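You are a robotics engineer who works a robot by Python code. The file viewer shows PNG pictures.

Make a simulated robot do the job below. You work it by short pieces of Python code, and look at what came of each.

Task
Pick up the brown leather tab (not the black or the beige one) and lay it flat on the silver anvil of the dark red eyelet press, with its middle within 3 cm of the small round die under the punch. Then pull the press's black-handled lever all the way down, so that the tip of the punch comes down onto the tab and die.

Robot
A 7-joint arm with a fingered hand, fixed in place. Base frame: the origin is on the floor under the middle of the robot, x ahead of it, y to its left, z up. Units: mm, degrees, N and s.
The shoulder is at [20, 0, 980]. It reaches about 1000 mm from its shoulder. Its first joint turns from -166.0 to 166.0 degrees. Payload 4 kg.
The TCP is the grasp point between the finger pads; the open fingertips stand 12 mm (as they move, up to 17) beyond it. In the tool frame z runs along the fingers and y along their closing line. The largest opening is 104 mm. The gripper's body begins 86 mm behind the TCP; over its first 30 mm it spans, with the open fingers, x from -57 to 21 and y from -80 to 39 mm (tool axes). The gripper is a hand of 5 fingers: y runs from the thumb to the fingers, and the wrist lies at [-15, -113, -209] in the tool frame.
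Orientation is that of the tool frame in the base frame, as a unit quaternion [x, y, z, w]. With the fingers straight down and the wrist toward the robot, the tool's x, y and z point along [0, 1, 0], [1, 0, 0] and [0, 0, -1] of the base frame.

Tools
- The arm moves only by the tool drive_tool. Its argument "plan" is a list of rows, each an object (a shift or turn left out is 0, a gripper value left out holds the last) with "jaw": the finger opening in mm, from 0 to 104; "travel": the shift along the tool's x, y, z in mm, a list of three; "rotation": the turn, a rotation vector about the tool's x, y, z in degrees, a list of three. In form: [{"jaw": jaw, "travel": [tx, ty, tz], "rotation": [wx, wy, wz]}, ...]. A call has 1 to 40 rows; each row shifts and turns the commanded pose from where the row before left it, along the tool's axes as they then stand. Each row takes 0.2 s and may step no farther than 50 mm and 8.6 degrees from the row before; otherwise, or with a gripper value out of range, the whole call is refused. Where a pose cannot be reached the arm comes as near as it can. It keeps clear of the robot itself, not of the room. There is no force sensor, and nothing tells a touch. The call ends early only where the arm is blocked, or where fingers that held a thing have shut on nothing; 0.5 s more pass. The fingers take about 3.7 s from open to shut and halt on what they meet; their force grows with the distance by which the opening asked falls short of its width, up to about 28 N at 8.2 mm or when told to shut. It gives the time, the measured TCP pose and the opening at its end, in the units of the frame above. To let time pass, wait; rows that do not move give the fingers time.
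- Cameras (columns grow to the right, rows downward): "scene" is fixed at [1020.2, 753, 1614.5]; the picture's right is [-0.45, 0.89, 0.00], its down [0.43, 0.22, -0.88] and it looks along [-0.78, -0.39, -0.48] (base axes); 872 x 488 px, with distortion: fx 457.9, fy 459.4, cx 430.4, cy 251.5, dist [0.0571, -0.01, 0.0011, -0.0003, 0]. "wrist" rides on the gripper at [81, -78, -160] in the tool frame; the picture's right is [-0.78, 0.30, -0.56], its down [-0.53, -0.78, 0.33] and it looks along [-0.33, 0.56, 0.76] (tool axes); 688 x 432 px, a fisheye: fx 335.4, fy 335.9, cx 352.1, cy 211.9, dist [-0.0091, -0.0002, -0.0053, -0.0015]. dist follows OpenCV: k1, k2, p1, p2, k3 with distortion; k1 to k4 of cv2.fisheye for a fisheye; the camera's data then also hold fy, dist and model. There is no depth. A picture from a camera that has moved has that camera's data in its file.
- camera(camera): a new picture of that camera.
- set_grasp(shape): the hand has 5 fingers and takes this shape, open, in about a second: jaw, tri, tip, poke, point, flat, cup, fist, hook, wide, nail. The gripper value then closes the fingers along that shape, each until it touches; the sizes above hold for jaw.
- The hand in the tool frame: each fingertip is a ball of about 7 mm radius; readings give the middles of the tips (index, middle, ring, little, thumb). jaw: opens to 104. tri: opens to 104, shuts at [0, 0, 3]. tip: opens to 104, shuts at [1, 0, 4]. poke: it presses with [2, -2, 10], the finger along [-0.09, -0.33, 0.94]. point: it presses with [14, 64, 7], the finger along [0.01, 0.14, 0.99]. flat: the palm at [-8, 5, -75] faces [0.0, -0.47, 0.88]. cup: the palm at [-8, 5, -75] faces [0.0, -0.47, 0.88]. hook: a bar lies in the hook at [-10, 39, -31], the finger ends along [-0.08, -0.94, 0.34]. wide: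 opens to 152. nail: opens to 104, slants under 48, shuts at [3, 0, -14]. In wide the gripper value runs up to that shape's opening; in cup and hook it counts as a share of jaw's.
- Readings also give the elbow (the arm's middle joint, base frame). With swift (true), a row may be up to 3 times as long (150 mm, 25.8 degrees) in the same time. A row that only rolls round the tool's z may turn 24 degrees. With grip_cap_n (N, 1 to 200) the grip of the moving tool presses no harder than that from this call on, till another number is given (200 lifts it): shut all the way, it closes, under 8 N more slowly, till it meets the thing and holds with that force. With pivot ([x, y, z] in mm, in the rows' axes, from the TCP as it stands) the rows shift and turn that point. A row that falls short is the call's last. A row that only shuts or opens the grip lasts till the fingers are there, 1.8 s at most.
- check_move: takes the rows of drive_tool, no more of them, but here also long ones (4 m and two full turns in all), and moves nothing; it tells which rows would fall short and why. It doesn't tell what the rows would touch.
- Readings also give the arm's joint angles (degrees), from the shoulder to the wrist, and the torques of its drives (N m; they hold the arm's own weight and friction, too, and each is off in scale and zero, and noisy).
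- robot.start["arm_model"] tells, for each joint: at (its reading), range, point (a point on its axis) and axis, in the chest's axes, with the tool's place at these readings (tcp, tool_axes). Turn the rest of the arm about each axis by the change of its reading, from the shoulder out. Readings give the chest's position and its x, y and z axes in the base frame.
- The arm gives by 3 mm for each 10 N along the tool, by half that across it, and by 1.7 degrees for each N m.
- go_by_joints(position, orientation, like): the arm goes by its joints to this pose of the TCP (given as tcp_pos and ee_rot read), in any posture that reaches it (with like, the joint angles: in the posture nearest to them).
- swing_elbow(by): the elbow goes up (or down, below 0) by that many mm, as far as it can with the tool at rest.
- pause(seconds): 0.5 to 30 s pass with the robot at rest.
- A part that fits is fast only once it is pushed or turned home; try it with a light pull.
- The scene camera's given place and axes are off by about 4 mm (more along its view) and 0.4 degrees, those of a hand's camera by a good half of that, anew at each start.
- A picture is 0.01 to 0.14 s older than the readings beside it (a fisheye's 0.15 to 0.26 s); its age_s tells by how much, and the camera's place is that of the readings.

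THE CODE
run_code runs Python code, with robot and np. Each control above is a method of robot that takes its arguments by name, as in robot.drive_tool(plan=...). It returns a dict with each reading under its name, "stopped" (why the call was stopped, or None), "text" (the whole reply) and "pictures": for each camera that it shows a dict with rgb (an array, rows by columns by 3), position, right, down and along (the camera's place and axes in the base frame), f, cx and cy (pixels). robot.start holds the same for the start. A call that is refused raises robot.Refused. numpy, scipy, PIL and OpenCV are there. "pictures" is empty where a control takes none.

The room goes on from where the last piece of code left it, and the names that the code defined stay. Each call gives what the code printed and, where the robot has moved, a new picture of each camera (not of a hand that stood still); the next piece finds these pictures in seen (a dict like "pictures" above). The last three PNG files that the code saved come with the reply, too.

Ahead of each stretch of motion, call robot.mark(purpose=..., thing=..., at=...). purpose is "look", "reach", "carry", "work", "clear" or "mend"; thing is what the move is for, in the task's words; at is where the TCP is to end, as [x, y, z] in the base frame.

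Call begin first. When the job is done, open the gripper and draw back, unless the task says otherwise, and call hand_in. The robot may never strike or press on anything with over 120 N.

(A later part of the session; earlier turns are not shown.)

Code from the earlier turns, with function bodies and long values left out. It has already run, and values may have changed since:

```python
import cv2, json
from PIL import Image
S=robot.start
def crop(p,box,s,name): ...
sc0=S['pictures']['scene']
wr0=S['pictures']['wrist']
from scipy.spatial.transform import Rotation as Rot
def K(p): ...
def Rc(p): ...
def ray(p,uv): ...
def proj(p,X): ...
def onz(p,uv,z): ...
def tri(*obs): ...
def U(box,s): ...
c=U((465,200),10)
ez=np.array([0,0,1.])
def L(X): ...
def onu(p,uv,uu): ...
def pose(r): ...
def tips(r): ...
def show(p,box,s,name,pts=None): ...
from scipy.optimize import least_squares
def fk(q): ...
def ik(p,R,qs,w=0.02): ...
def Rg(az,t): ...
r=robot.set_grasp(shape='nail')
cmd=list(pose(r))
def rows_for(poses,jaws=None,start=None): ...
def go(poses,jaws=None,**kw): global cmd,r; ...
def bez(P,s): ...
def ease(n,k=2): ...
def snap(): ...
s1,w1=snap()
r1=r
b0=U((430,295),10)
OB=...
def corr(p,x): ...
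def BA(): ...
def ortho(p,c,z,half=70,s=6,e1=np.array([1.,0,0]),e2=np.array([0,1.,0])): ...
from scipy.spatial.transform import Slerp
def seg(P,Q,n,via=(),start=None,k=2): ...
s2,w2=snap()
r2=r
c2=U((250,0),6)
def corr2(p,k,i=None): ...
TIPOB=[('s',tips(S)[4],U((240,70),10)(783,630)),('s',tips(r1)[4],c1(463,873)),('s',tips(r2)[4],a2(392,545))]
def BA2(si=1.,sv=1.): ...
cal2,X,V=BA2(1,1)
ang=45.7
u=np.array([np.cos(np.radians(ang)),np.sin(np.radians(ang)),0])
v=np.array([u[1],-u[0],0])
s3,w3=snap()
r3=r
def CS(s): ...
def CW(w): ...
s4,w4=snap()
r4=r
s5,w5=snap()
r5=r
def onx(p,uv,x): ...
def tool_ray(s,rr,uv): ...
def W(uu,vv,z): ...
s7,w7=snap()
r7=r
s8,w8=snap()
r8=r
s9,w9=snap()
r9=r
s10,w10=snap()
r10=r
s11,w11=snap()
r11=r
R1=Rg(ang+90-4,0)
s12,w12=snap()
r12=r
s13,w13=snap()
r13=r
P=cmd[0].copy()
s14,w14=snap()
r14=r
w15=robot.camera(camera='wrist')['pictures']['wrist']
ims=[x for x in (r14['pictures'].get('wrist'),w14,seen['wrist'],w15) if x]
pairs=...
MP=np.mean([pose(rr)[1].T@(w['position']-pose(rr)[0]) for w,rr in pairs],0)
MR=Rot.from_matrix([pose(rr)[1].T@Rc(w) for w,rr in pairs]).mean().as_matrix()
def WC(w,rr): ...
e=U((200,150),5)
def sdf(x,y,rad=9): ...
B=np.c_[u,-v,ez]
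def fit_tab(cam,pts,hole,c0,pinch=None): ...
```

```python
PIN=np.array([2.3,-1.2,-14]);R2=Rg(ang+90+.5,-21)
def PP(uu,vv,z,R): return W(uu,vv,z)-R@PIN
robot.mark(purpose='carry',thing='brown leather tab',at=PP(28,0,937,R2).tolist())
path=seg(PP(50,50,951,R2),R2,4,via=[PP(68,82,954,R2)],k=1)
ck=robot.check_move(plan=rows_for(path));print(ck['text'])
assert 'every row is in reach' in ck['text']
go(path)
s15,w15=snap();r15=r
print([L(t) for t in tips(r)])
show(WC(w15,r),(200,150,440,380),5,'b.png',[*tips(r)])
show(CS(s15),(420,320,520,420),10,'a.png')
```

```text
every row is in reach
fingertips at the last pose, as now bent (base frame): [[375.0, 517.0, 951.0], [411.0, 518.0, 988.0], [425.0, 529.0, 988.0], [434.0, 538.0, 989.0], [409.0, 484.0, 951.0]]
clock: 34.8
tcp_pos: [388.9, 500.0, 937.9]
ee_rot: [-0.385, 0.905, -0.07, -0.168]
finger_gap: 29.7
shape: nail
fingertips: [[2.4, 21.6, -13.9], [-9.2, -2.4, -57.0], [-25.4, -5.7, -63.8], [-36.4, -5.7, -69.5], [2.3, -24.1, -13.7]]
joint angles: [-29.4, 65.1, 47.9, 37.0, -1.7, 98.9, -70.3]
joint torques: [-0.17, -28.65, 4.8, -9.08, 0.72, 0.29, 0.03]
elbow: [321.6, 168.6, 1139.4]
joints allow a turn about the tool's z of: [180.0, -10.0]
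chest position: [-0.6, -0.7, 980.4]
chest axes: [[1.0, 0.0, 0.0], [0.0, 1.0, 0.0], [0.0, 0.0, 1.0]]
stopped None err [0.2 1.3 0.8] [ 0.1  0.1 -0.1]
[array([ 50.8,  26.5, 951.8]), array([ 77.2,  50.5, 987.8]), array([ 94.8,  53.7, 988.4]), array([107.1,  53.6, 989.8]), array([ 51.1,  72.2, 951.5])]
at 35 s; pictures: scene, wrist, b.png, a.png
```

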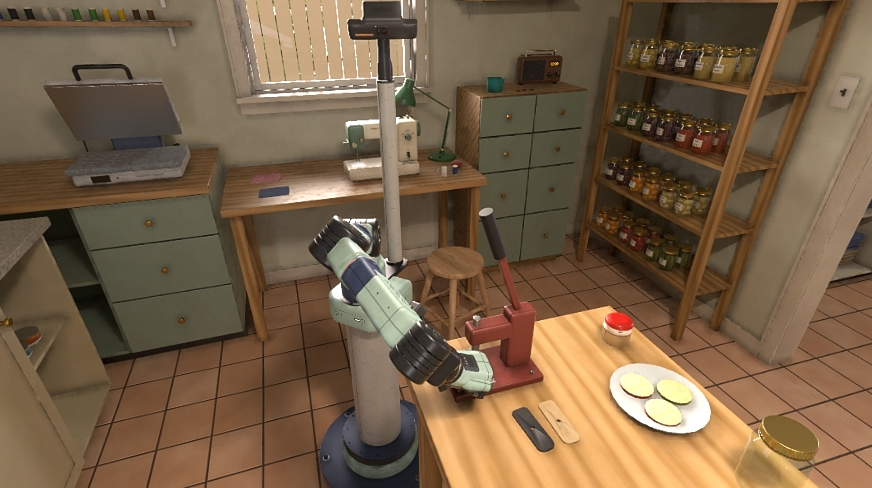

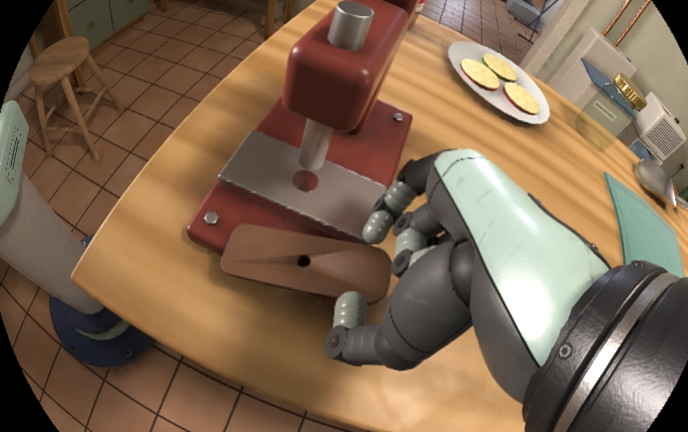

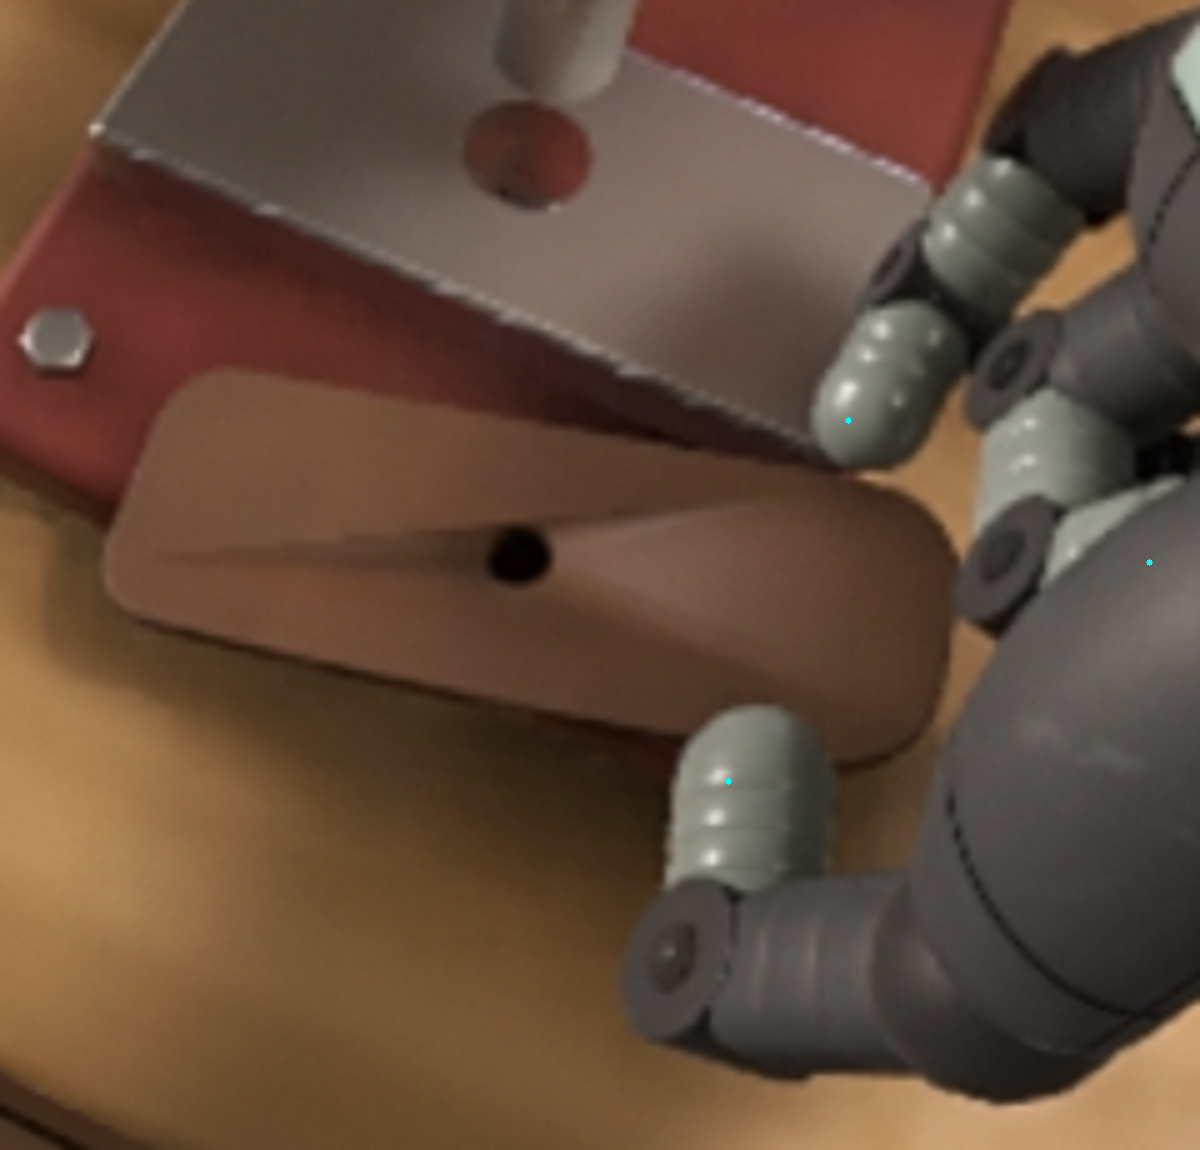

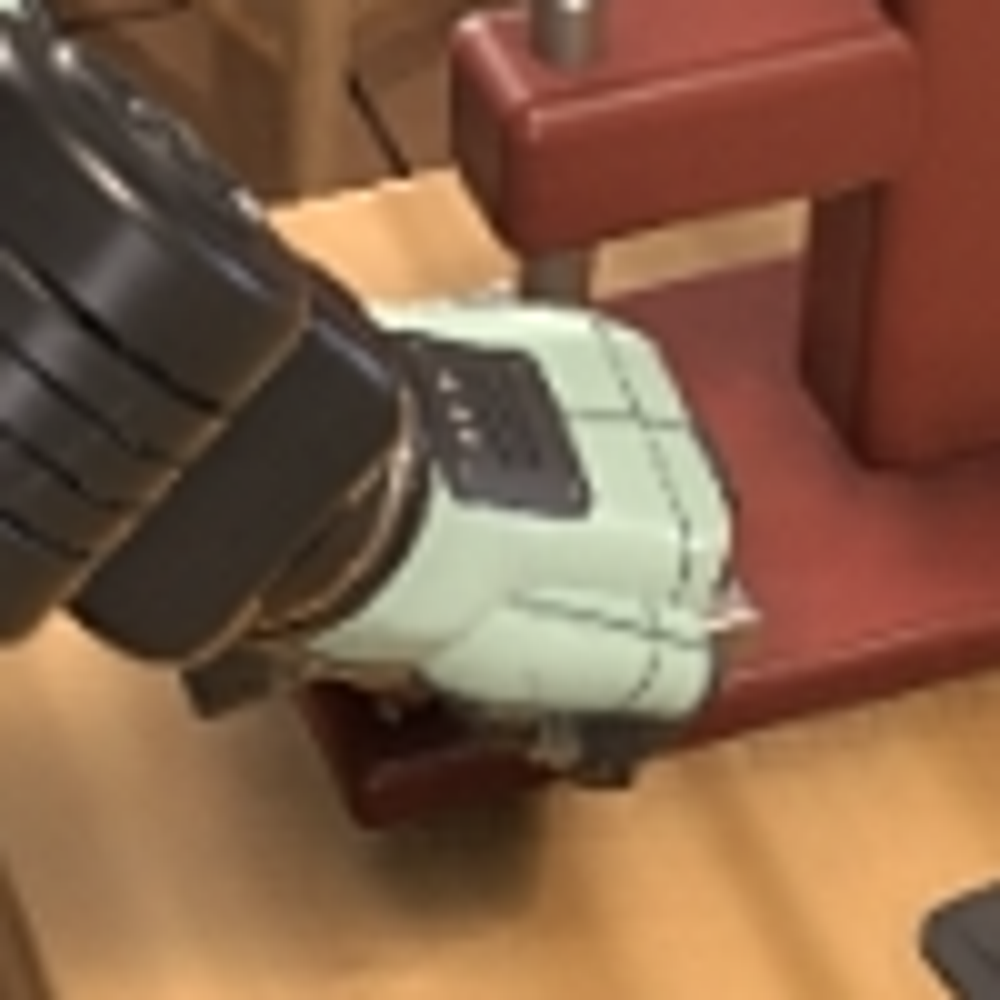

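```python
fit_tab(WC(w15,r15),[e(*q) for q in [(200,632),(400,677),(660,733),(320,380),(560,420),(780,462),(152,420),(118,515),(950,650)]],e(519,555),[22,50,935,0,-20,0],tips(r15)[[0,4]].mean(0))
cam=WC(w15,r15)
print('die',L(onz(cam,e(528,154),928.7)),'fl',L(onz(cam,e(95,130),928.7)),'nr',L(onz(cam,e(932,187),928.7)),'screw',L(onz(cam,e(57,340),X['sf'][2])),L(X['sf']))
print('anvil foot', L(onu(CS(s2),b0(442,955),55)), L(onu(CS(s2),b0(442,918),55)),L(onu(V['w2'],c2(703,868),55)),L(onu(V['w2'],c2(800,852),55)))
```

```text
[ 21.5  52.  938.8   6.7 -13.6   2.2] cost 1.4 ends [-26.8  57.7 927.1] [ 69.7  46.4 950.6]
die [ -0.1  -7.5 928.7] fl [-55.8  15.9 928.7] nr [ 54.7 -29.5 928.7] screw [-47.1  42.9 920.6] [-45.   50.2 920.6]
anvil foot [ 55.   23.7 919.6] [ 55.   24.2 929.9] [ 55.   43.  927.6] [ 55.   47.1 938.4]
at 35 s; pictures: none, as the robot has not moved
```

```python
w16=robot.camera(camera='wrist')['pictures']['wrist']
print(w15['age_s'],w16['age_s'],np.abs(cv2.blur(w16['rgb'],(3,3)).astype(int)-cv2.blur(w15['rgb'],(3,3))).max())
PX=[X[k] for k in X if k!='brown']
show(WC(w13,r13),(150,0,500,220),4,'a.png',PX)
show(WC(w4,r4),(290,0,640,220),4,'b.png',PX)
show(WC(w16,r15),(170,0,450,320),4,'c.png',PX)
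```

```text
0.24 0.24 22
at 35 s; pictures: a.png, b.png, c.png
```

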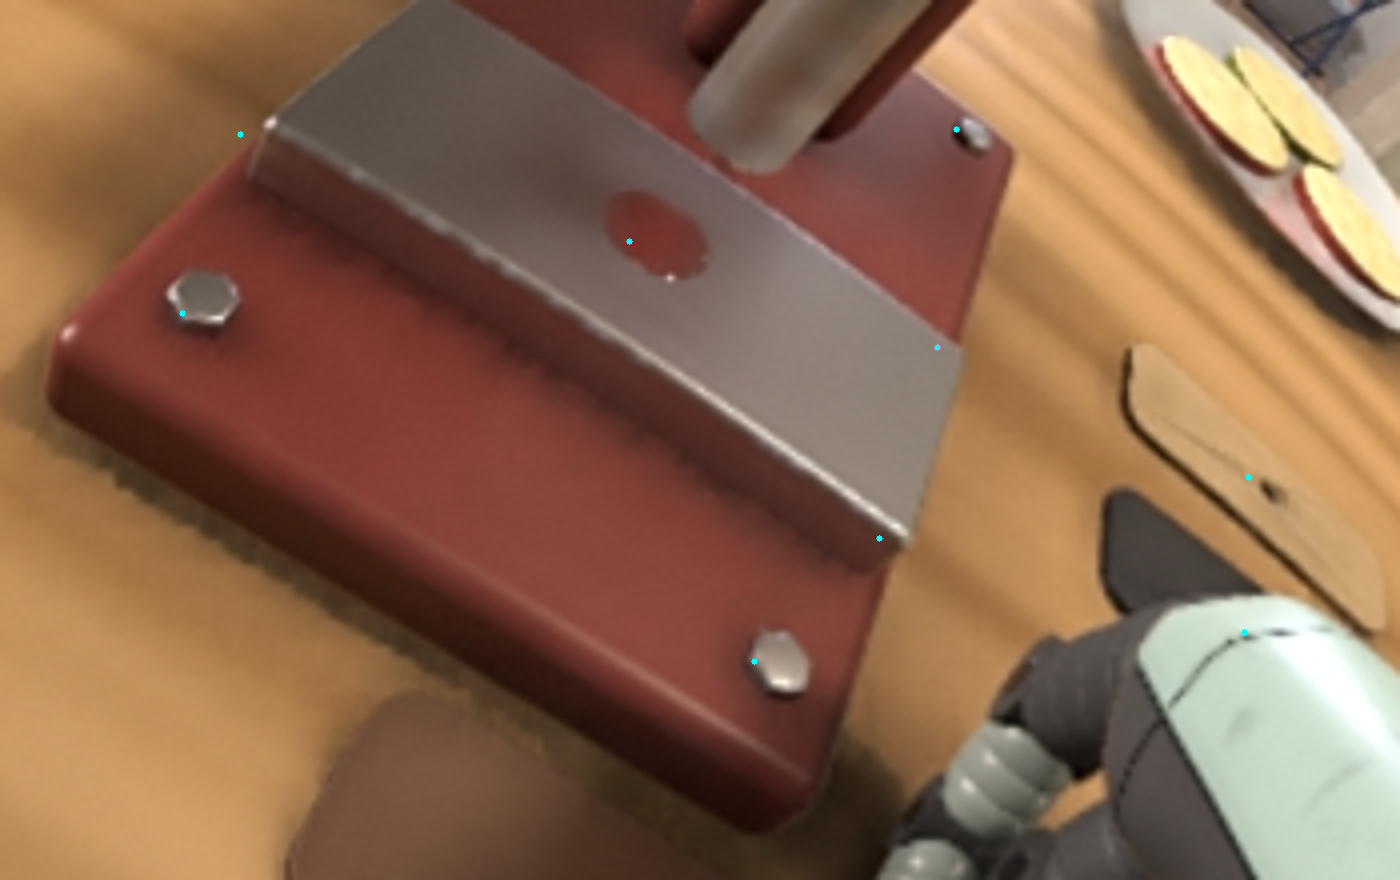

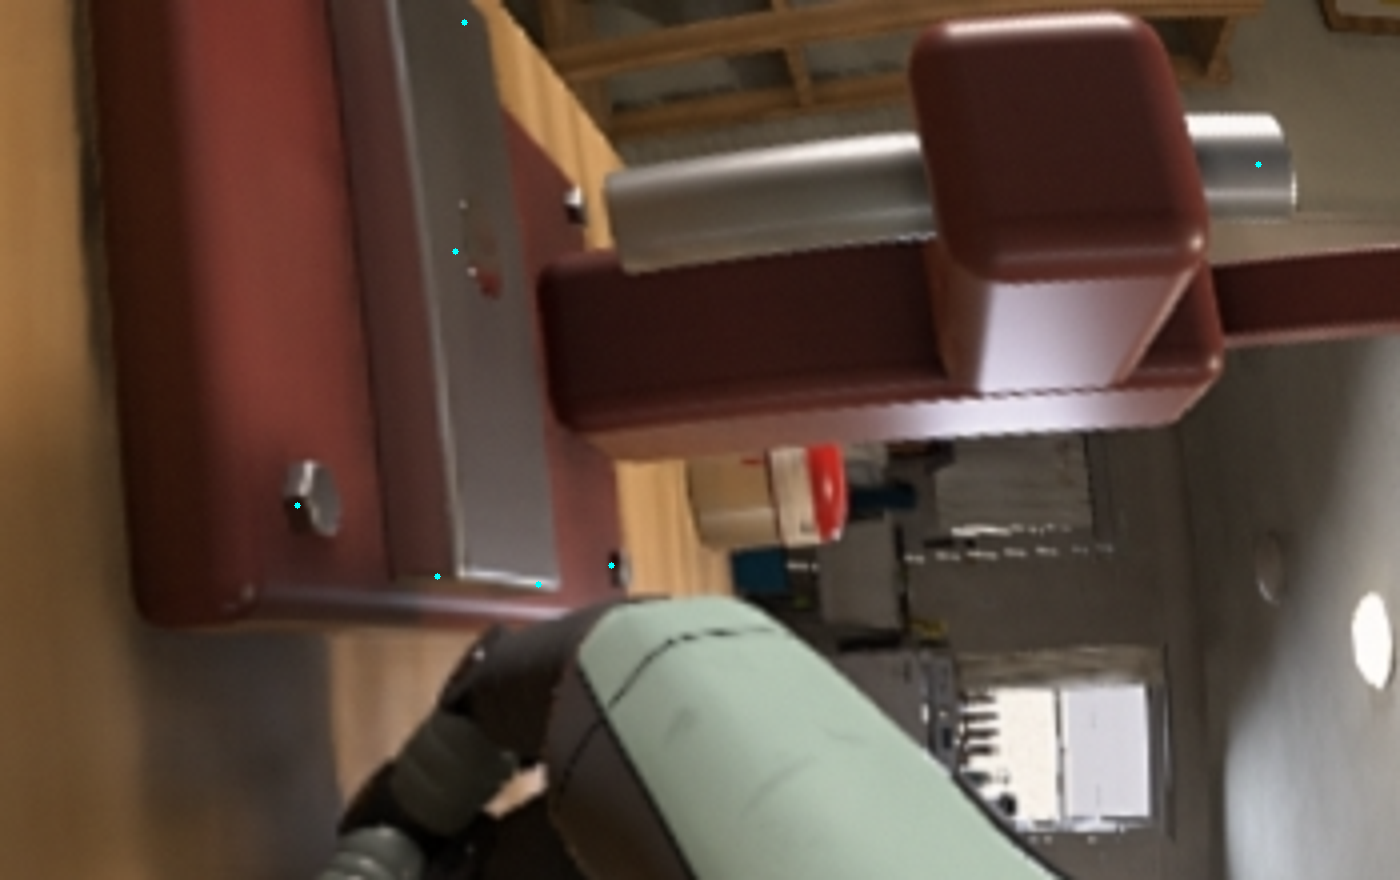

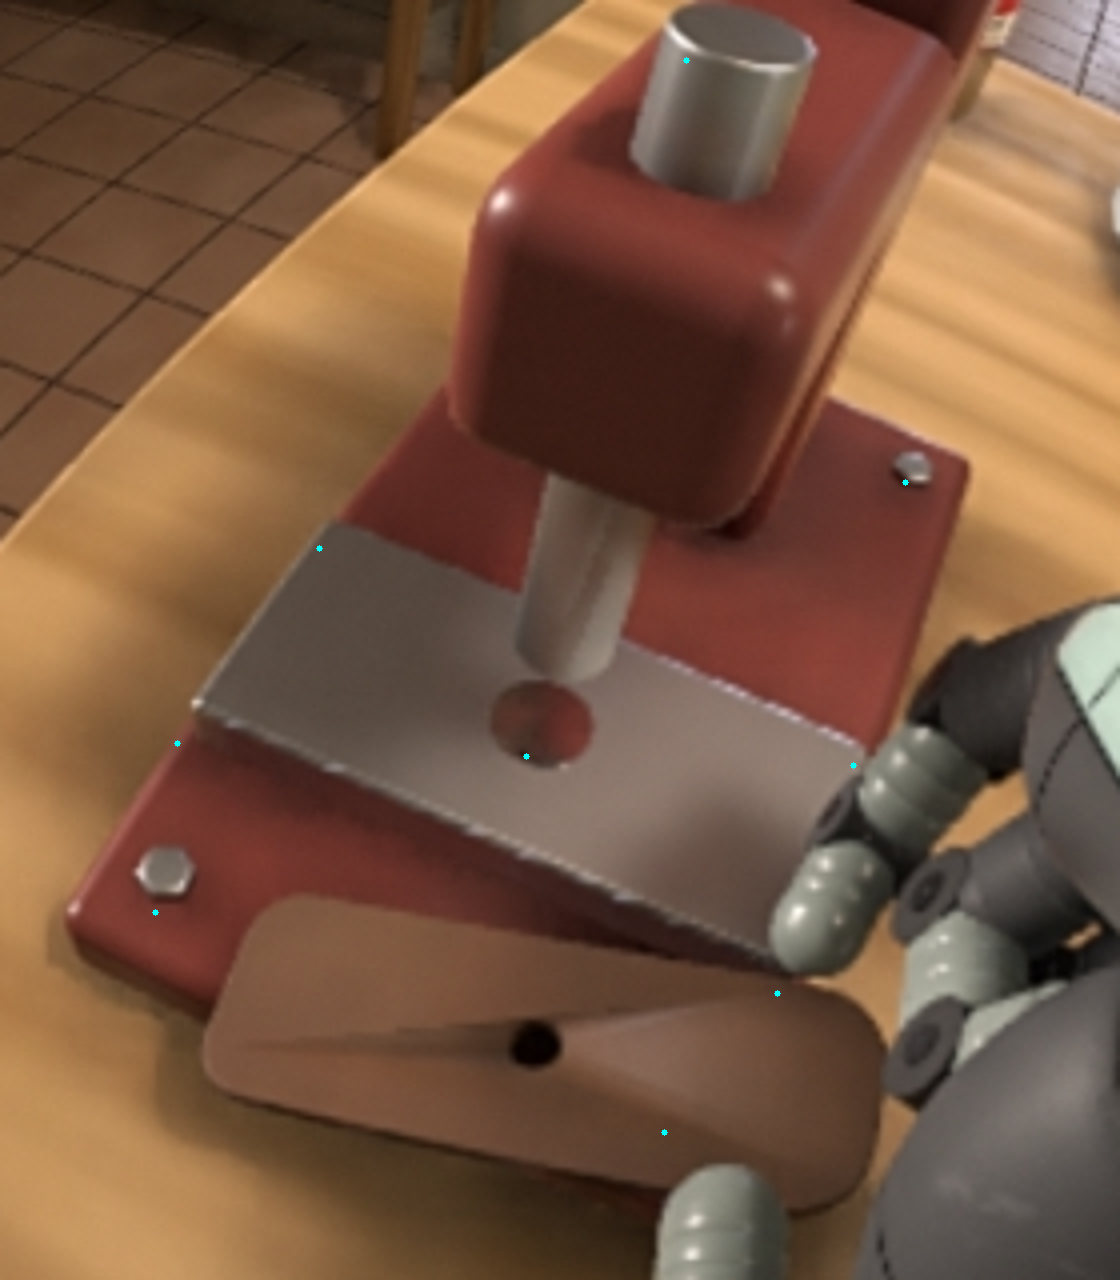

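```python
def WN(w,rr):
    w=dict(w);p,R=pose(rr);w['position']=p+R@MP;w['right'],w['down'],w['along']=(R@MR).T;return w
views={'s':sc0,'w0':WN(wr0,S),'w1':WN(w1,r1),'w2':WN(w2,r2),'w4':WN(w4,r4),'w13':WN(w13,r13),'w16':WN(w16,r15)}
g=U((150,0),4);h=U((290,0),4);k_=U((170,0),4)
for n,q in {'fl':(269,124),'die':(657,235),'nl':(906,537),'nr':(962,351),'sf':(205,295),'sn':(783,660),'sb':(976,134),'beige':(1271,490)}.items():OB[n]['w13']=g(*q)
for n,q in {'die':(480,245),'nl':(460,575),'nr':(557,586),'sn':(322,497),'sb':(626,573),'ram':(1284,165),'fr':(485,18)}.items():OB[n]['w4']=h(*q)
for n,q in {'die':(542,723),'fl':(196,705),'fr':(331,522),'nr':(863,751),'sf':(165,870),'sb':(913,467),'ram':(740,35)}.items():OB[n]['w16']=k_(*q)
RR={'w0':S,'w1':r1,'w2':r2,'w4':r4,'w13':r13,'w16':r15}
def BA3():
    names=list(OB);X0=np.array([X[n] for n in names]);Wv=[k for k in views if k!='s'];m=18+6*len(Wv)
    def cams(x):
        V={'s':corr2(sc0,x[:6],x[12:15])}
        for i,k in enumerate(Wv):V[k]=corr2(views[k],x[6:12]+x[18+6*i:24+6*i],x[15:18])
        return V
    sg=np.r_[4,4,6,.4,.4,.4,2.2,2.2,3,.22,.22,.22,[.3,1,1]*2,np.concatenate([[.4]*3+[.08]*3 if k in('w0','w4','w13') else [4]*3+[.8]*3 for k in Wv])]
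    def f(x):
        Xx=dict(zip(names,x[m:].reshape(-1,3)));V=cams(x);e=[]
        for k in V:
            ns=[n for n in names if k in OB[n]];e+=list(((proj(V[k],[Xx[n] for n in ns])-[OB[n][k] for n in ns])/.5).ravel())
        for k,P,uv in TIPOB[:1]:e+=list((proj(V[k],P)[0]-uv)/1.)
        for g in (['nl','fl','nr','fr','die'],['sn','sf','sb'],['brown','black','beige']):
            z=np.array([Xx[n][2] for n in g]);e+=list((z-z.mean())/0.3)
        e+=list((Xx['ram']-Xx['die'])[:2]/.4)
        return np.r_[e,x[:m]/sg]
    s=least_squares(f,np.r_[np.zeros(m),X0.ravel()])
    print('cal',np.round(s.x[:m],2).reshape(-1,6).tolist(),'cost',2*s.cost,len(s.fun)-len(s.x))
    return s.x[:m],dict(zip(names,s.x[m:].reshape(-1,3))),cams(s.x)
cal2,X,V=BA3()
for n in X:print(n,L(X[n]))
pts15=[e(*q) for q in [(200,632),(400,677),(660,733),(320,380),(560,420),(780,462),(152,420),(118,515),(950,650)]]
fit_tab(WC(w15,r15),pts15,e(519,555),[22,50,935,0,-20,0],tips(r15)[[0,4]].mean(0))
fit_tab(WC(w15,r15),pts15,e(519,555),[22,50,935,0,-20,0])
fit_tab(V['w16'],pts15,e(519,555),[22,50,935,0,-20,0])
fit_tab(V['w13'],[e(*q) for q in [(200,437),(400,545),(690,700),(360,163),(560,283),(780,417),(180,190),(135,280),(940,680)]],e(581,465),[52,90,902,-4,0,0])
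fit_tab(WC(w14,r14),[e(*q) for q in [(180,515),(400,610),(680,720),(320,265),(560,360),(780,452),(170,300),(122,385),(950,665),(937,712)]],e(538,497),[52,90,932,-4,-15,0])
print('punch',L(tri((V['w4'],h(620,222)),(V['s'],b0(451,630)),(V['w13'],g(744,128)))[0]))
```

```text
cal [[-0.22, -1.02, -1.48, -0.15, -0.34, -0.01], [-2.77, 1.49, 0.5, -0.02, -0.15, 0.18], [-0.06, 0.15, -0.17, 0.09, 0.7, 0.18], [-0.01, -0.06, -0.0, 0.01, 0.0, 0.03], [5.02, -6.27, -3.07, -1.51, -0.34, 0.78], [0.78, 0.1, -2.37, -0.09, 0.3, 0.03], [-0.03, 0.1, 0.3, 0.01, -0.01, -0.03], [-0.07, 0.05, -0.19, 0.01, -0.02, 0.03], [-2.98, 1.61, -4.0, -0.78, 1.11, -0.69]] cost 62.54015315463444 101
brown [144.7  23.2 902.5]
black [161.1 -50.  902.5]
beige [ 162.1 -105.2  902.6]
sn [ 45.4  51.5 921.3]
sf [-44.7  50.5 921.2]
sb [  47.2 -113.3  920.9]
die [  0.9   0.8 929.2]
nl [ 54.5  25.  928.7]
fl [-53.6  24.5 928.7]
nr [ 54.6 -22.9 928.9]
fr [-52.7 -23.6 929. ]
ram [   0.9    1.2 1057. ]
[ 19.4  53.3 937.2   6.5 -14.6   2.1] cost 2.2 ends [-28.7  58.7 924.6] [ 67.4  47.9 949.8]
[ 19.5  52.7 935.9   7.  -13.4   2.8] cost 1.3 ends [-28.8  58.7 924.3] [ 67.8  46.8 947.5]
[ 22.1  58.1 937.1   6.9 -14.8   2.3] cost 1.3 ends [-25.9  63.9 924.3] [ 70.   52.3 949.9]
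[ 51.6  90.5 901.6  -2.2  -1.3   2.1] cost 1.4 ends [  1.7  88.6 900.4] [101.6  92.4 902.7]
[ 52.9  90.7 927.1  -4.8 -23.7   3.8] cost 5.3 ends [  7.3  86.9 907. ] [ 98.5  94.6 947.2]
punch [  1.3   0.5 952.3]
at 35 s; pictures: none, as the robot has not moved
```

```python
pts=[(52,50,960,0),(53,47,971,.2),(53,41,974,.7),(52,33,967,1),(50,24,955,1),(46,14,947,1),(40,6,942,1),(34,1.5,939.5,1),(32,.8,938.5,1)]
path=[]
for a_,b_,z_,f_ in pts:
    Q=Rg(ang+90+.5-7*f_,-21);path.append((PP(a_,b_,z_,Q),Q))
R3=Q
robot.mark(purpose='carry',thing='brown leather tab',at=path[-1][0].tolist())
ck=robot.check_move(plan=rows_for(path));print(ck['text'])
assert 'every row is in reach' in ck['text']
go(path)
s17,w17=snap();r17=r
print([L(t) for t in tips(r)])
show(WC(w17,r),(200,150,440,380),5,'b.png',[X['die']])
show(CS(s17),(420,320,520,420),10,'a.png')
```

```text
every row is in reach
fingertips at the last pose, as now bent (base frame): [[329.0, 540.0, 939.0], [365.0, 537.0, 975.0], [380.0, 546.0, 976.0], [391.0, 554.0, 976.0], [359.0, 504.0, 939.0]]
clock: 36.8
tcp_pos: [341.0, 521.4, 925.2]
ee_rot: [-0.329, 0.926, -0.061, -0.172]
finger_gap: 29.7
shape: nail
fingertips: [[2.4, 21.6, -13.9], [-9.2, -2.4, -57.0], [-25.4, -5.7, -63.8], [-36.4, -5.7, -69.5], [2.3, -24.1, -13.7]]
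joint angles: [-27.5, 60.4, 48.3, 50.8, 1.1, 85.0, -63.6]
joint torques: [-0.54, -26.73, 5.77, -7.66, 0.62, 0.02, 0.03]
elbow: [311.9, 151.2, 1169.8]
joints allow a turn about the tool's z of: [180.0, -30.0]
chest position: [-0.6, -0.7, 980.4]
chest axes: [[1.0, 0.0, 0.0], [0.0, 1.0, 0.0], [0.0, 0.0, 1.0]]
stopped None err [0.2 0.8 0.6] [-0.   0.  -0.1]
[array([ 35.2, -22.3, 939. ]), array([ 58.6,   4.6, 975.1]), array([ 75.7,   9.9, 975.6]), array([ 87.9,  11.3, 977. ]), array([ 30. ,  23.1, 938.8])]
at 37 s; pictures: scene, wrist, b.png, a.png
```

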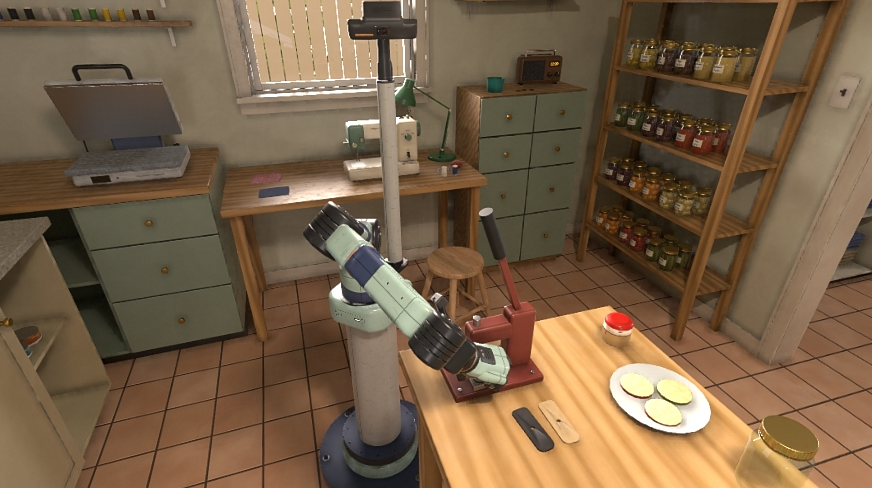

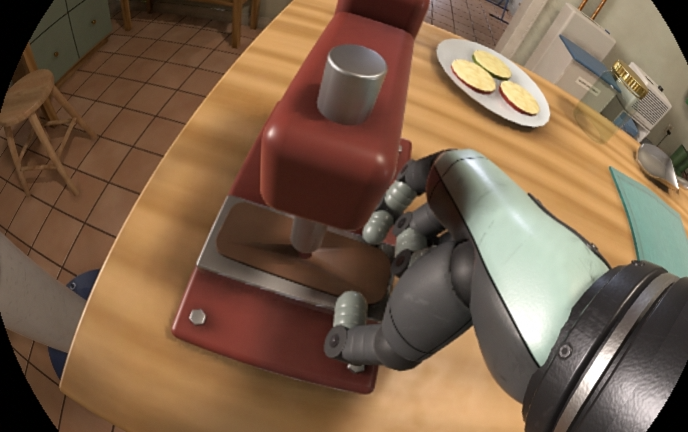

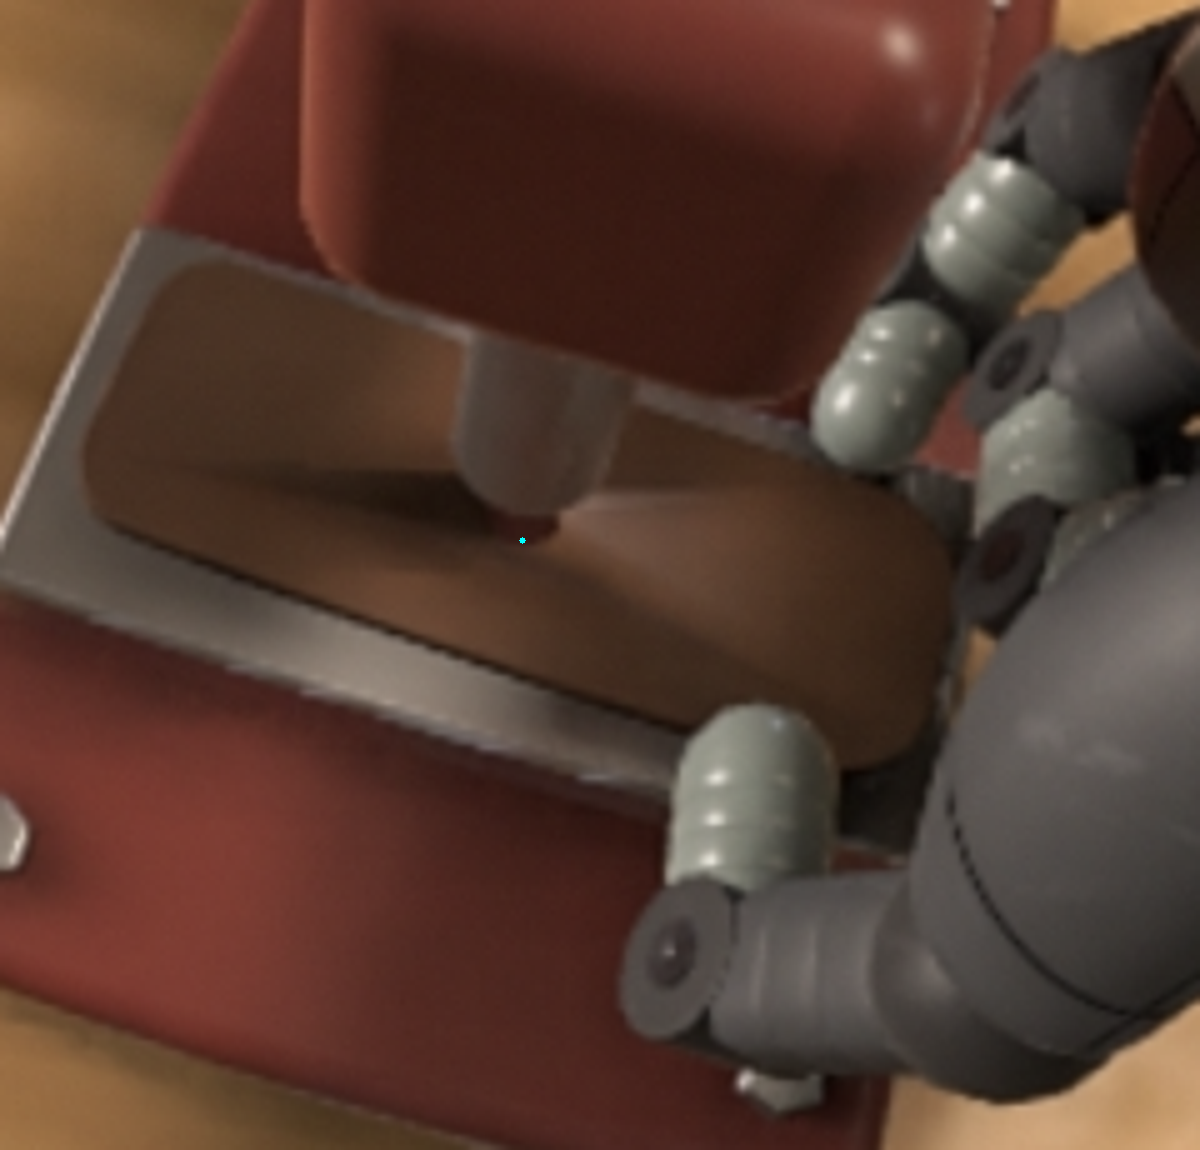

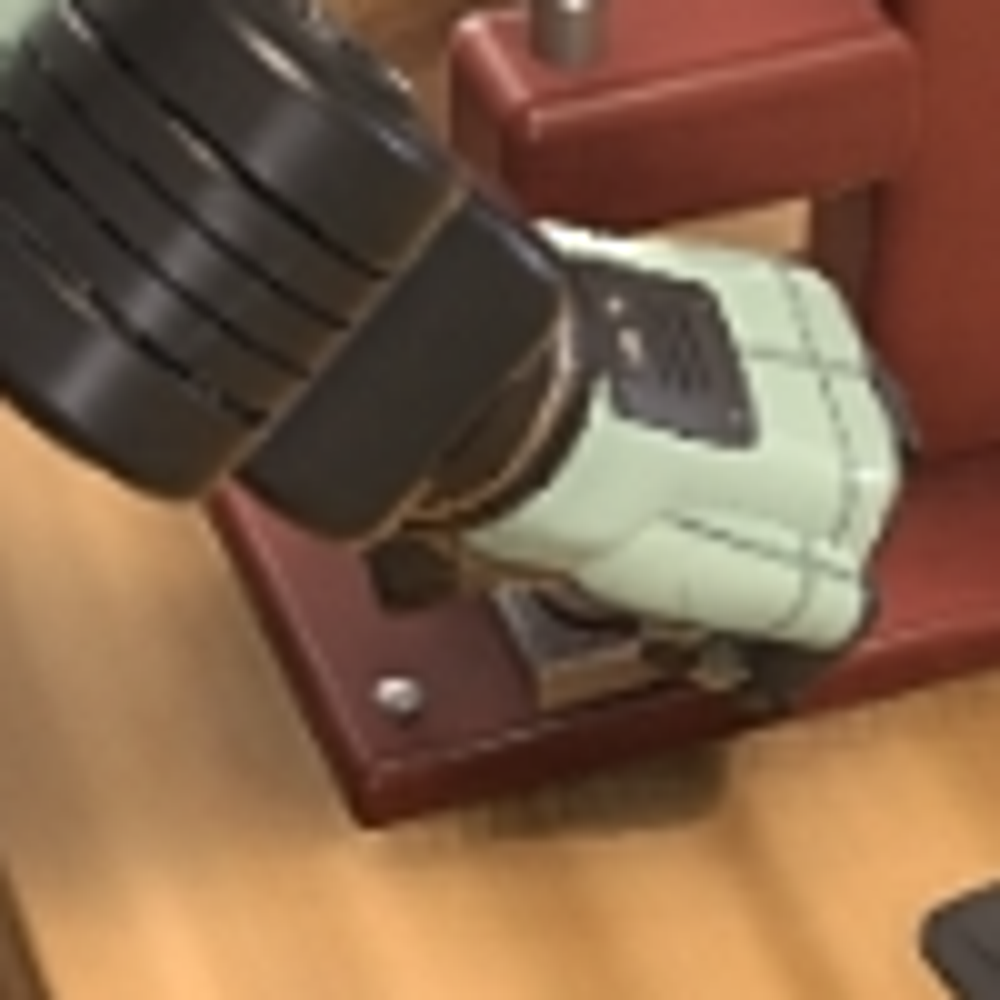

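```python
for n,q in [('lever end',c(210,119)),('handle low',c(350,565)),('lever root',c(515,1075))]:print(n,L(onu(V['s'],q,.9)))
PV=np.array([-89.5,1052.5]);RH=210;HB=np.array([-6,0,-4.]);UL=.9
def lev(th,back=0,tilt=90):
    t=np.radians(th);ax=v*np.sin(t)+ez*np.cos(t);y=-v*np.cos(t)+ez*np.sin(t)
    z=u*np.sin(np.radians(tilt))-ax*np.cos(np.radians(tilt));Q=np.c_[np.cross(y,z),y,z]
    return W(UL,*PV)+RH*ax-Q@HB-back*u,Q
def mkpath(tilt):
    P0=cmd[0]+[0,0,14];Pe,Qe=lev(20,65,tilt);sl=Slerp([0,1],Rot.from_matrix([R3,Qe]))
    ss=ease(22);sm=lambda s:np.clip((s-.12)/.88,0,1)
    return [(cmd[0]+[0,0,6],R3),(P0,R3)]+[(bez([P0,W(50,150,955),W(-85,130,1140),Pe],s),sl(sm(s)).as_matrix()) for s in ss]
qn=np.array(r['joint angles'])
for tilt in (90,):
    path=mkpath(tilt);q=qn
    for i,(P,Q) in enumerate(path):
        q,er=ik(P,Q,q)
        if i%2==1:print(L(P),'cam',L(P+Q@MP),'wr',L(fk(q)[2][5]),q)
    for th in range(20,101,20):
        q,er=ik(*lev(th,0,tilt),q);print(th,q,round(er,1),'wr',L(fk(q)[2][5]),'el',fk(q)[2][3])
    print(robot.check_move(plan=rows_for(path+[lev(t,0,tilt) for t in range(20,101,8)]))['text'])
# clearance of a coarse hand hull to the press
HP=np.array([[x,y,z] for x in(-58,-30,0,24) for y,z in[(-60,-129),(-80,-110),(0,-120),(39,-100),(50,-70),(-60,-70)]]+[[x,y,z] for x in(-10,12) for y,z in[(65,-40),(55,-15),(30,-6),(-30,-6),(-60,-12)]]+[[-52,25,-40],[-35,25,-25]]+[list(MP+d) for d in np.r_[np.eye(3),-np.eye(3)]*25],float)
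def clear(P,Q):
    Y=np.array([L(x) for x in P+HP@Q.T]);ds=[]
    for lo,hi in [((-19,-65,1005),(21,19,1043)),((-8,-8,951),(10,10,1057)),((-25,-117,917),(27,-64,1068))]:
        ds.append(np.linalg.norm(np.maximum(np.maximum(lo-Y,Y-hi),0),axis=1).min())
    A=np.array([UL,*PV]);d=np.array([0,np.sin(.35),np.cos(.35)]);t=np.clip((Y-A)@d,0,250)
    return round(min(min(ds),np.linalg.norm(Y-A-t[:,None]*d,axis=1).min()-14))
print([clear(*x) for x in path],max(np.linalg.norm(x['rotation']) for x in rows_for(path)),max(np.linalg.norm(x['travel']) for x in rows_for(path)))
```

```text
lever end [   0.9   -4.9 1285.4]
handle low [   0.9  -39.6 1188.8]
lever root [   0.9  -86.7 1060.5]
[ 29.3  -0.7 938.6] cam [   2.5   74.8 1116.7] wr [ 104.8  122.1 1128.6] [-27.8  59.8  48.5  49.8   1.2  86.3 -63. ]
[ 31.3  20.6 942.3] cam [   4.5   96.2 1120.4] wr [ 106.8  143.4 1132.3] [-26.4  59.9  48.4  48.8   1.1  88.1 -64.2]
[ 29.2  55.7 956.5] cam [  -9.9  131.7 1132.1] wr [  91.   180.  1150.5] [-21.5  57.   49.3  52.2   1.3  86.7 -67.8]
[ 20.6  81.  978.6] cam [ -57.7  157.6 1140.3] wr [  35.5  209.1 1179.2] [-11.5  49.   53.4  65.2   2.8  74.3 -75.6]
[   7.3   96.6 1007.1] cam [-106.2  172.4 1146.7] wr [ -25.1  227.2 1203.9] [ -0.5  41.6  59.6  77.    6.3  62.5 -83.7]
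[  -8.6  102.8 1040.4] cam [-151.7  176.6 1150.9] wr [ -86.5  234.4 1223.4] [ 12.2  35.6  69.   87.5  11.3  51.4 -92.6]
[ -25.3   99.9 1077.2] cam [-191.   170.3 1152.8] wr [-144.7  231.  1236.7] [  26.7   32.7   82.8   96.8   16.2   40.4 -101.1]
[ -41.    88.1 1115.8] cam [-221.   154.2 1152.6] wr [-195.7  217.1 1243.5] [  39.2   34.3   98.2  104.8   17.8   28.5 -107. ]
[ -53.7   67.6 1154.8] cam [-239.2  128.5 1150.7] wr [-235.9  193.1 1243.8] [  45.    38.3  109.8  111.4   16.7   15.1 -111.1]
[ -61.6   38.8 1192.7] cam [-243.4   93.8 1147.6] wr [-262.2  159.5 1238.1] [  43.6   41.9  116.2  116.3   14.     0.3 -114.6]
[ -62.7    1.8 1228. ] cam [-231.9   50.7 1143.7] wr [-271.6  116.7 1226.9] [  36.    43.8  117.2  119.     8.5  -15.6 -117.3]
[ -60.1  -19.7 1244.2] cam [-219.9   26.1 1141.7] wr [-269.3   92.  1219.5] [  30.1   44.   115.4  119.1    4.7  -23.6 -118.5]
20 [  18.4   47.3  105.1  109.7    0.2  -21.  -120.5] 0.0 wr [-204.4   92.  1219.5] el [ 284.6  -88.8 1237.9]
40 [  18.4   69.6  107.1  116.4  -11.1  -31.1 -115.8] 0.0 wr [-204.3  138.1 1147.3] el [ 357.3 -113.4 1112.7]
60 [  17.1   92.   106.   121.   -25.7  -38.6 -109.1] 0.0 wr [-204.3  156.8 1063.7] el [ 382.3 -112.6  967.4]
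80 [ 15.1 112.7 102.9 122.7 -43.  -44.6 -98.3] 0.0 wr [-204.3  145.8  978.8] el [357.9 -92.1 833.8]
100 [ 13.  118.   91.7 121.2 -57.1 -62.  -76.5] 0.0 wr [-204.3  106.4  902.7] el [346.3 -76.1 802. ]
every row is in reach
fingertips at the last pose, as now bent (base frame): [[396.0, 414.0, 1039.0], [370.0, 379.0, 1013.0], [376.0, 363.0, 1008.0], [381.0, 351.0, 1005.0], [390.0, 420.0, 993.0]]
[8, 8, 15, 16, 16, 12, 2, 0, 8, 17, 27, 33, 44, 58, 73, 79, 74, 66, 60, 58, 55, 54, 57, 59] 6.317784787949697 26.027814303270222
at 37 s; pictures: scene, wrist
```

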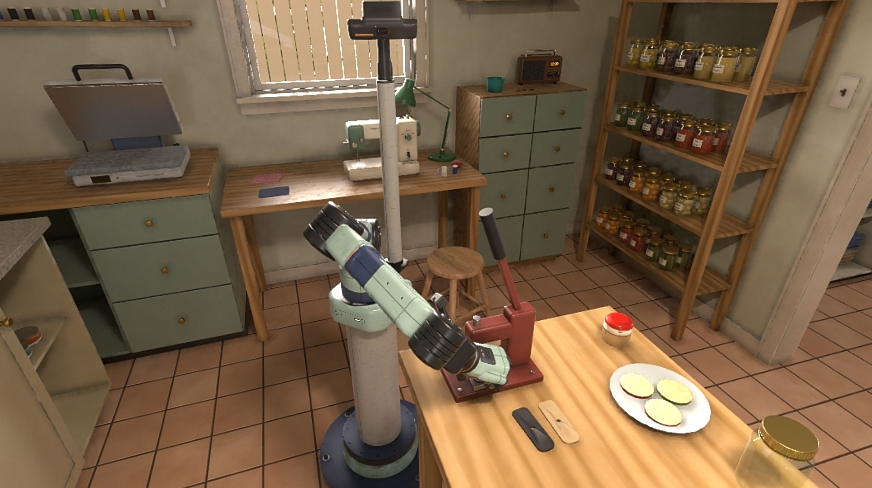

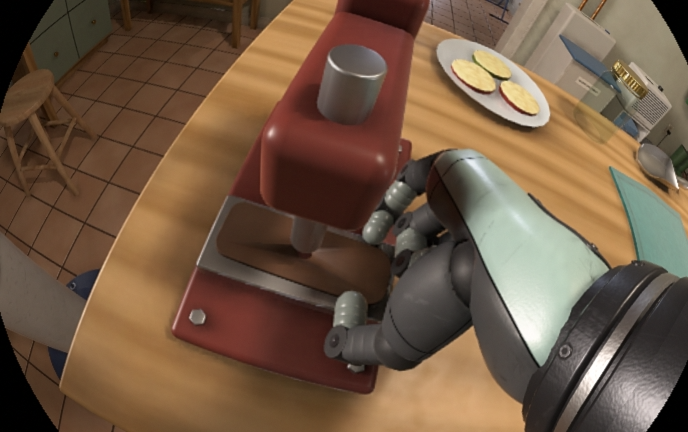

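```python
P0=cmd[0]+[0,0,14];Pe,Qe=lev(20,65);sl=Slerp([0,1],Rot.from_matrix([R3,Qe]))
sm=lambda s:np.clip((s-.2)/.8,0,1)
path=[(cmd[0]+[0,0,6],R3),(P0,R3)]+[(bez([P0,W(72,160,950),W(-85,135,1130),Pe],s),sl(sm(s)).as_matrix()) for s in ease(20)]
cl=[clear(*x) for x in path];mr=max(np.linalg.norm(x['rotation']) for x in rows_for(path));print(cl,mr)
ck=robot.check_move(plan=rows_for(path));print(ck['text'])
assert min(cl)>=7 and mr<8.5 and 'every row is in reach' in ck['text']
robot.mark(purpose='clear',thing='brown leather tab',at=path[6][0].tolist())
go([(cmd[0],R3)]+path[:7],[45]+[None]*7)
s18,w18=snap();r18=r
show(WC(w18,r),(150,50,450,330),4,'b.png',[X['die']])
```

```text
[8, 8, 17, 19, 22, 23, 20, 13, 18, 29, 36, 44, 56, 72, 77, 71, 62, 57, 56, 53, 56, 59] 7.721736963049631
every row is in reach
fingertips at the last pose, as now bent (base frame): [[240.0, 475.0, 1251.0], [229.0, 425.0, 1252.0], [230.0, 415.0, 1267.0], [230.0, 408.0, 1278.0], [272.0, 444.0, 1235.0]]
clock: 39.6
tcp_pos: [401.0, 464.5, 969.8]
ee_rot: [-0.326, 0.932, -0.047, -0.151]
finger_gap: 44.2
shape: nail
fingertips: [[0.8, 30.2, -13.9], [-9.7, -3.8, -47.4], [-25.3, -7.1, -55.1], [-36.9, -7.7, -62.6], [1.1, -31.5, -14.1]]
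joint angles: [-20.7, 57.2, 48.9, 48.9, 1.6, 90.9, -68.1]
joint torques: [-0.61, -25.92, 5.27, -9.39, 0.63, 0.2, 0.05]
elbow: [319.5, 113.7, 1183.7]
joints allow a turn about the tool's z of: [180.0, -20.0]
chest position: [-0.6, -0.7, 980.4]
chest axes: [[1.0, 0.0, 0.0], [0.0, 1.0, 0.0], [0.0, 0.0, 1.0]]
stopped None err [ 0.7 -2.2  1.2] [-0.1  0.2 -0.3]
at 40 s; pictures: scene, wrist, b.png
```

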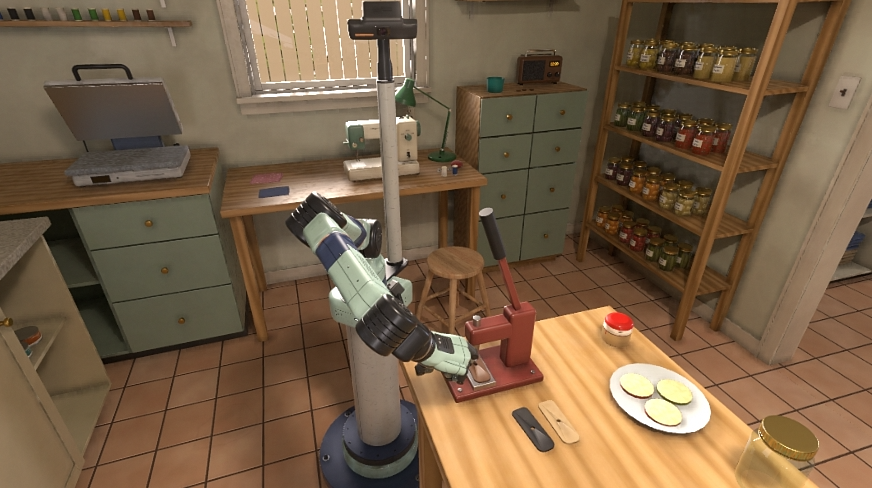

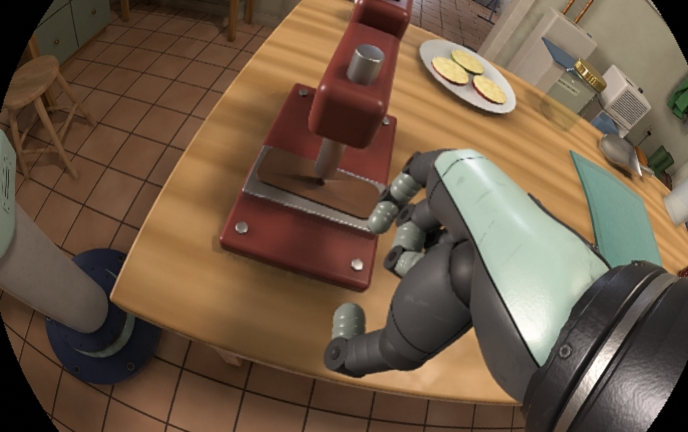

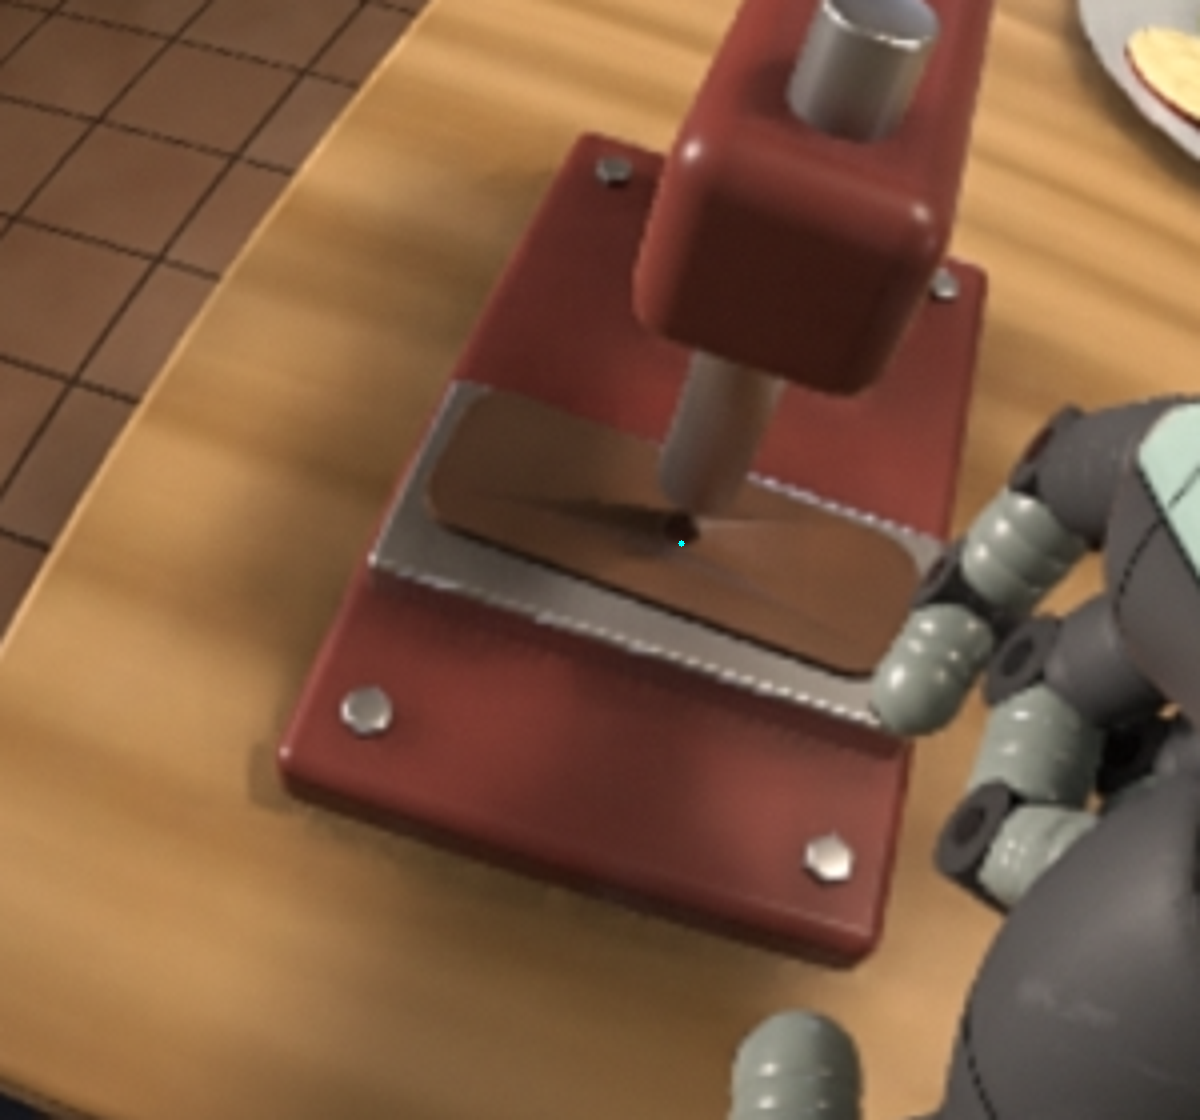

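```python
robot.mark(purpose='reach',thing='black-handled lever',at=lev(20)[0].tolist())
rest=path[7:]
go(rest,[None]*4+[104]*(len(rest)-4),grip_cap_n=200)
assert not r['stopped']
r=robot.set_grasp(shape='jaw');print(r['text'])
s19,w19=snap();r19=r
def levpts(th,rs=(0,50,100,146,210,249)):
    t=np.radians(th);return [W(UL,*PV)+x*(v*np.sin(t)+ez*np.cos(t)) for x in rs]
show(WC(w19,r),(0,0,688,432),2,'b.png',levpts(20))
show(CS(s19),(420,180,560,410),5,'a.png',levpts(20))
Image.fromarray(ortho(CS(s19),X['die'],932,e1=u,e2=-v)).save('c.png')
```

```text
clock: 43.1
tcp_pos: [265.6, 467.8, 1243.8]
ee_rot: [-0.155, 0.691, 0.385, 0.593]
finger_gap: 99.2
shape: nail
fingertips: [[0.1, 58.7, 2.1], [-9.7, -3.8, -47.4], [-25.3, -7.1, -55.1], [-36.9, -7.7, -62.6], [-0.3, -58.7, 2.4]]
joint angles: [29.1, 46.6, 116.3, 119.4, 9.5, -24.0, -125.2]
joint torques: [0.64, -10.11, 6.55, -10.72, -0.47, -0.49, 0.03]
elbow: [260.2, -133.9, 1239.2]
joints allow a turn about the tool's z of: [150.0, -300.0]
chest position: [-0.6, -0.7, 980.4]
chest axes: [[1.0, 0.0, 0.0], [0.0, 1.0, 0.0], [0.0, 0.0, 1.0]]
stopped None err [ 0.9 -2.1 -0.4] [ 0.2  0.3 -0.1]
clock: 44.0
tcp_pos: [265.6, 467.9, 1243.7]
ee_rot: [-0.156, 0.69, 0.384, 0.593]
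finger_gap: 94.1
shape: jaw
fingertips: [[6.0, 58.9, 2.7], [-11.5, 54.3, 4.0], [-28.7, 50.9, 1.6], [-43.4, 49.6, -15.0], [-0.3, -58.7, 2.4]]
joint angles: [29.1, 46.6, 116.3, 119.4, 9.5, -23.8, -125.2]
joint torques: [0.56, -9.77, 6.79, -10.17, -0.43, -0.57, 0.06]
elbow: [260.2, -133.9, 1239.2]
chest position: [-0.6, -0.7, 980.4]
chest axes: [[1.0, 0.0, 0.0], [0.0, 1.0, 0.0], [0.0, 0.0, 1.0]]
at 44 s; pictures: scene, wrist, b.png, a.png, c.png
```

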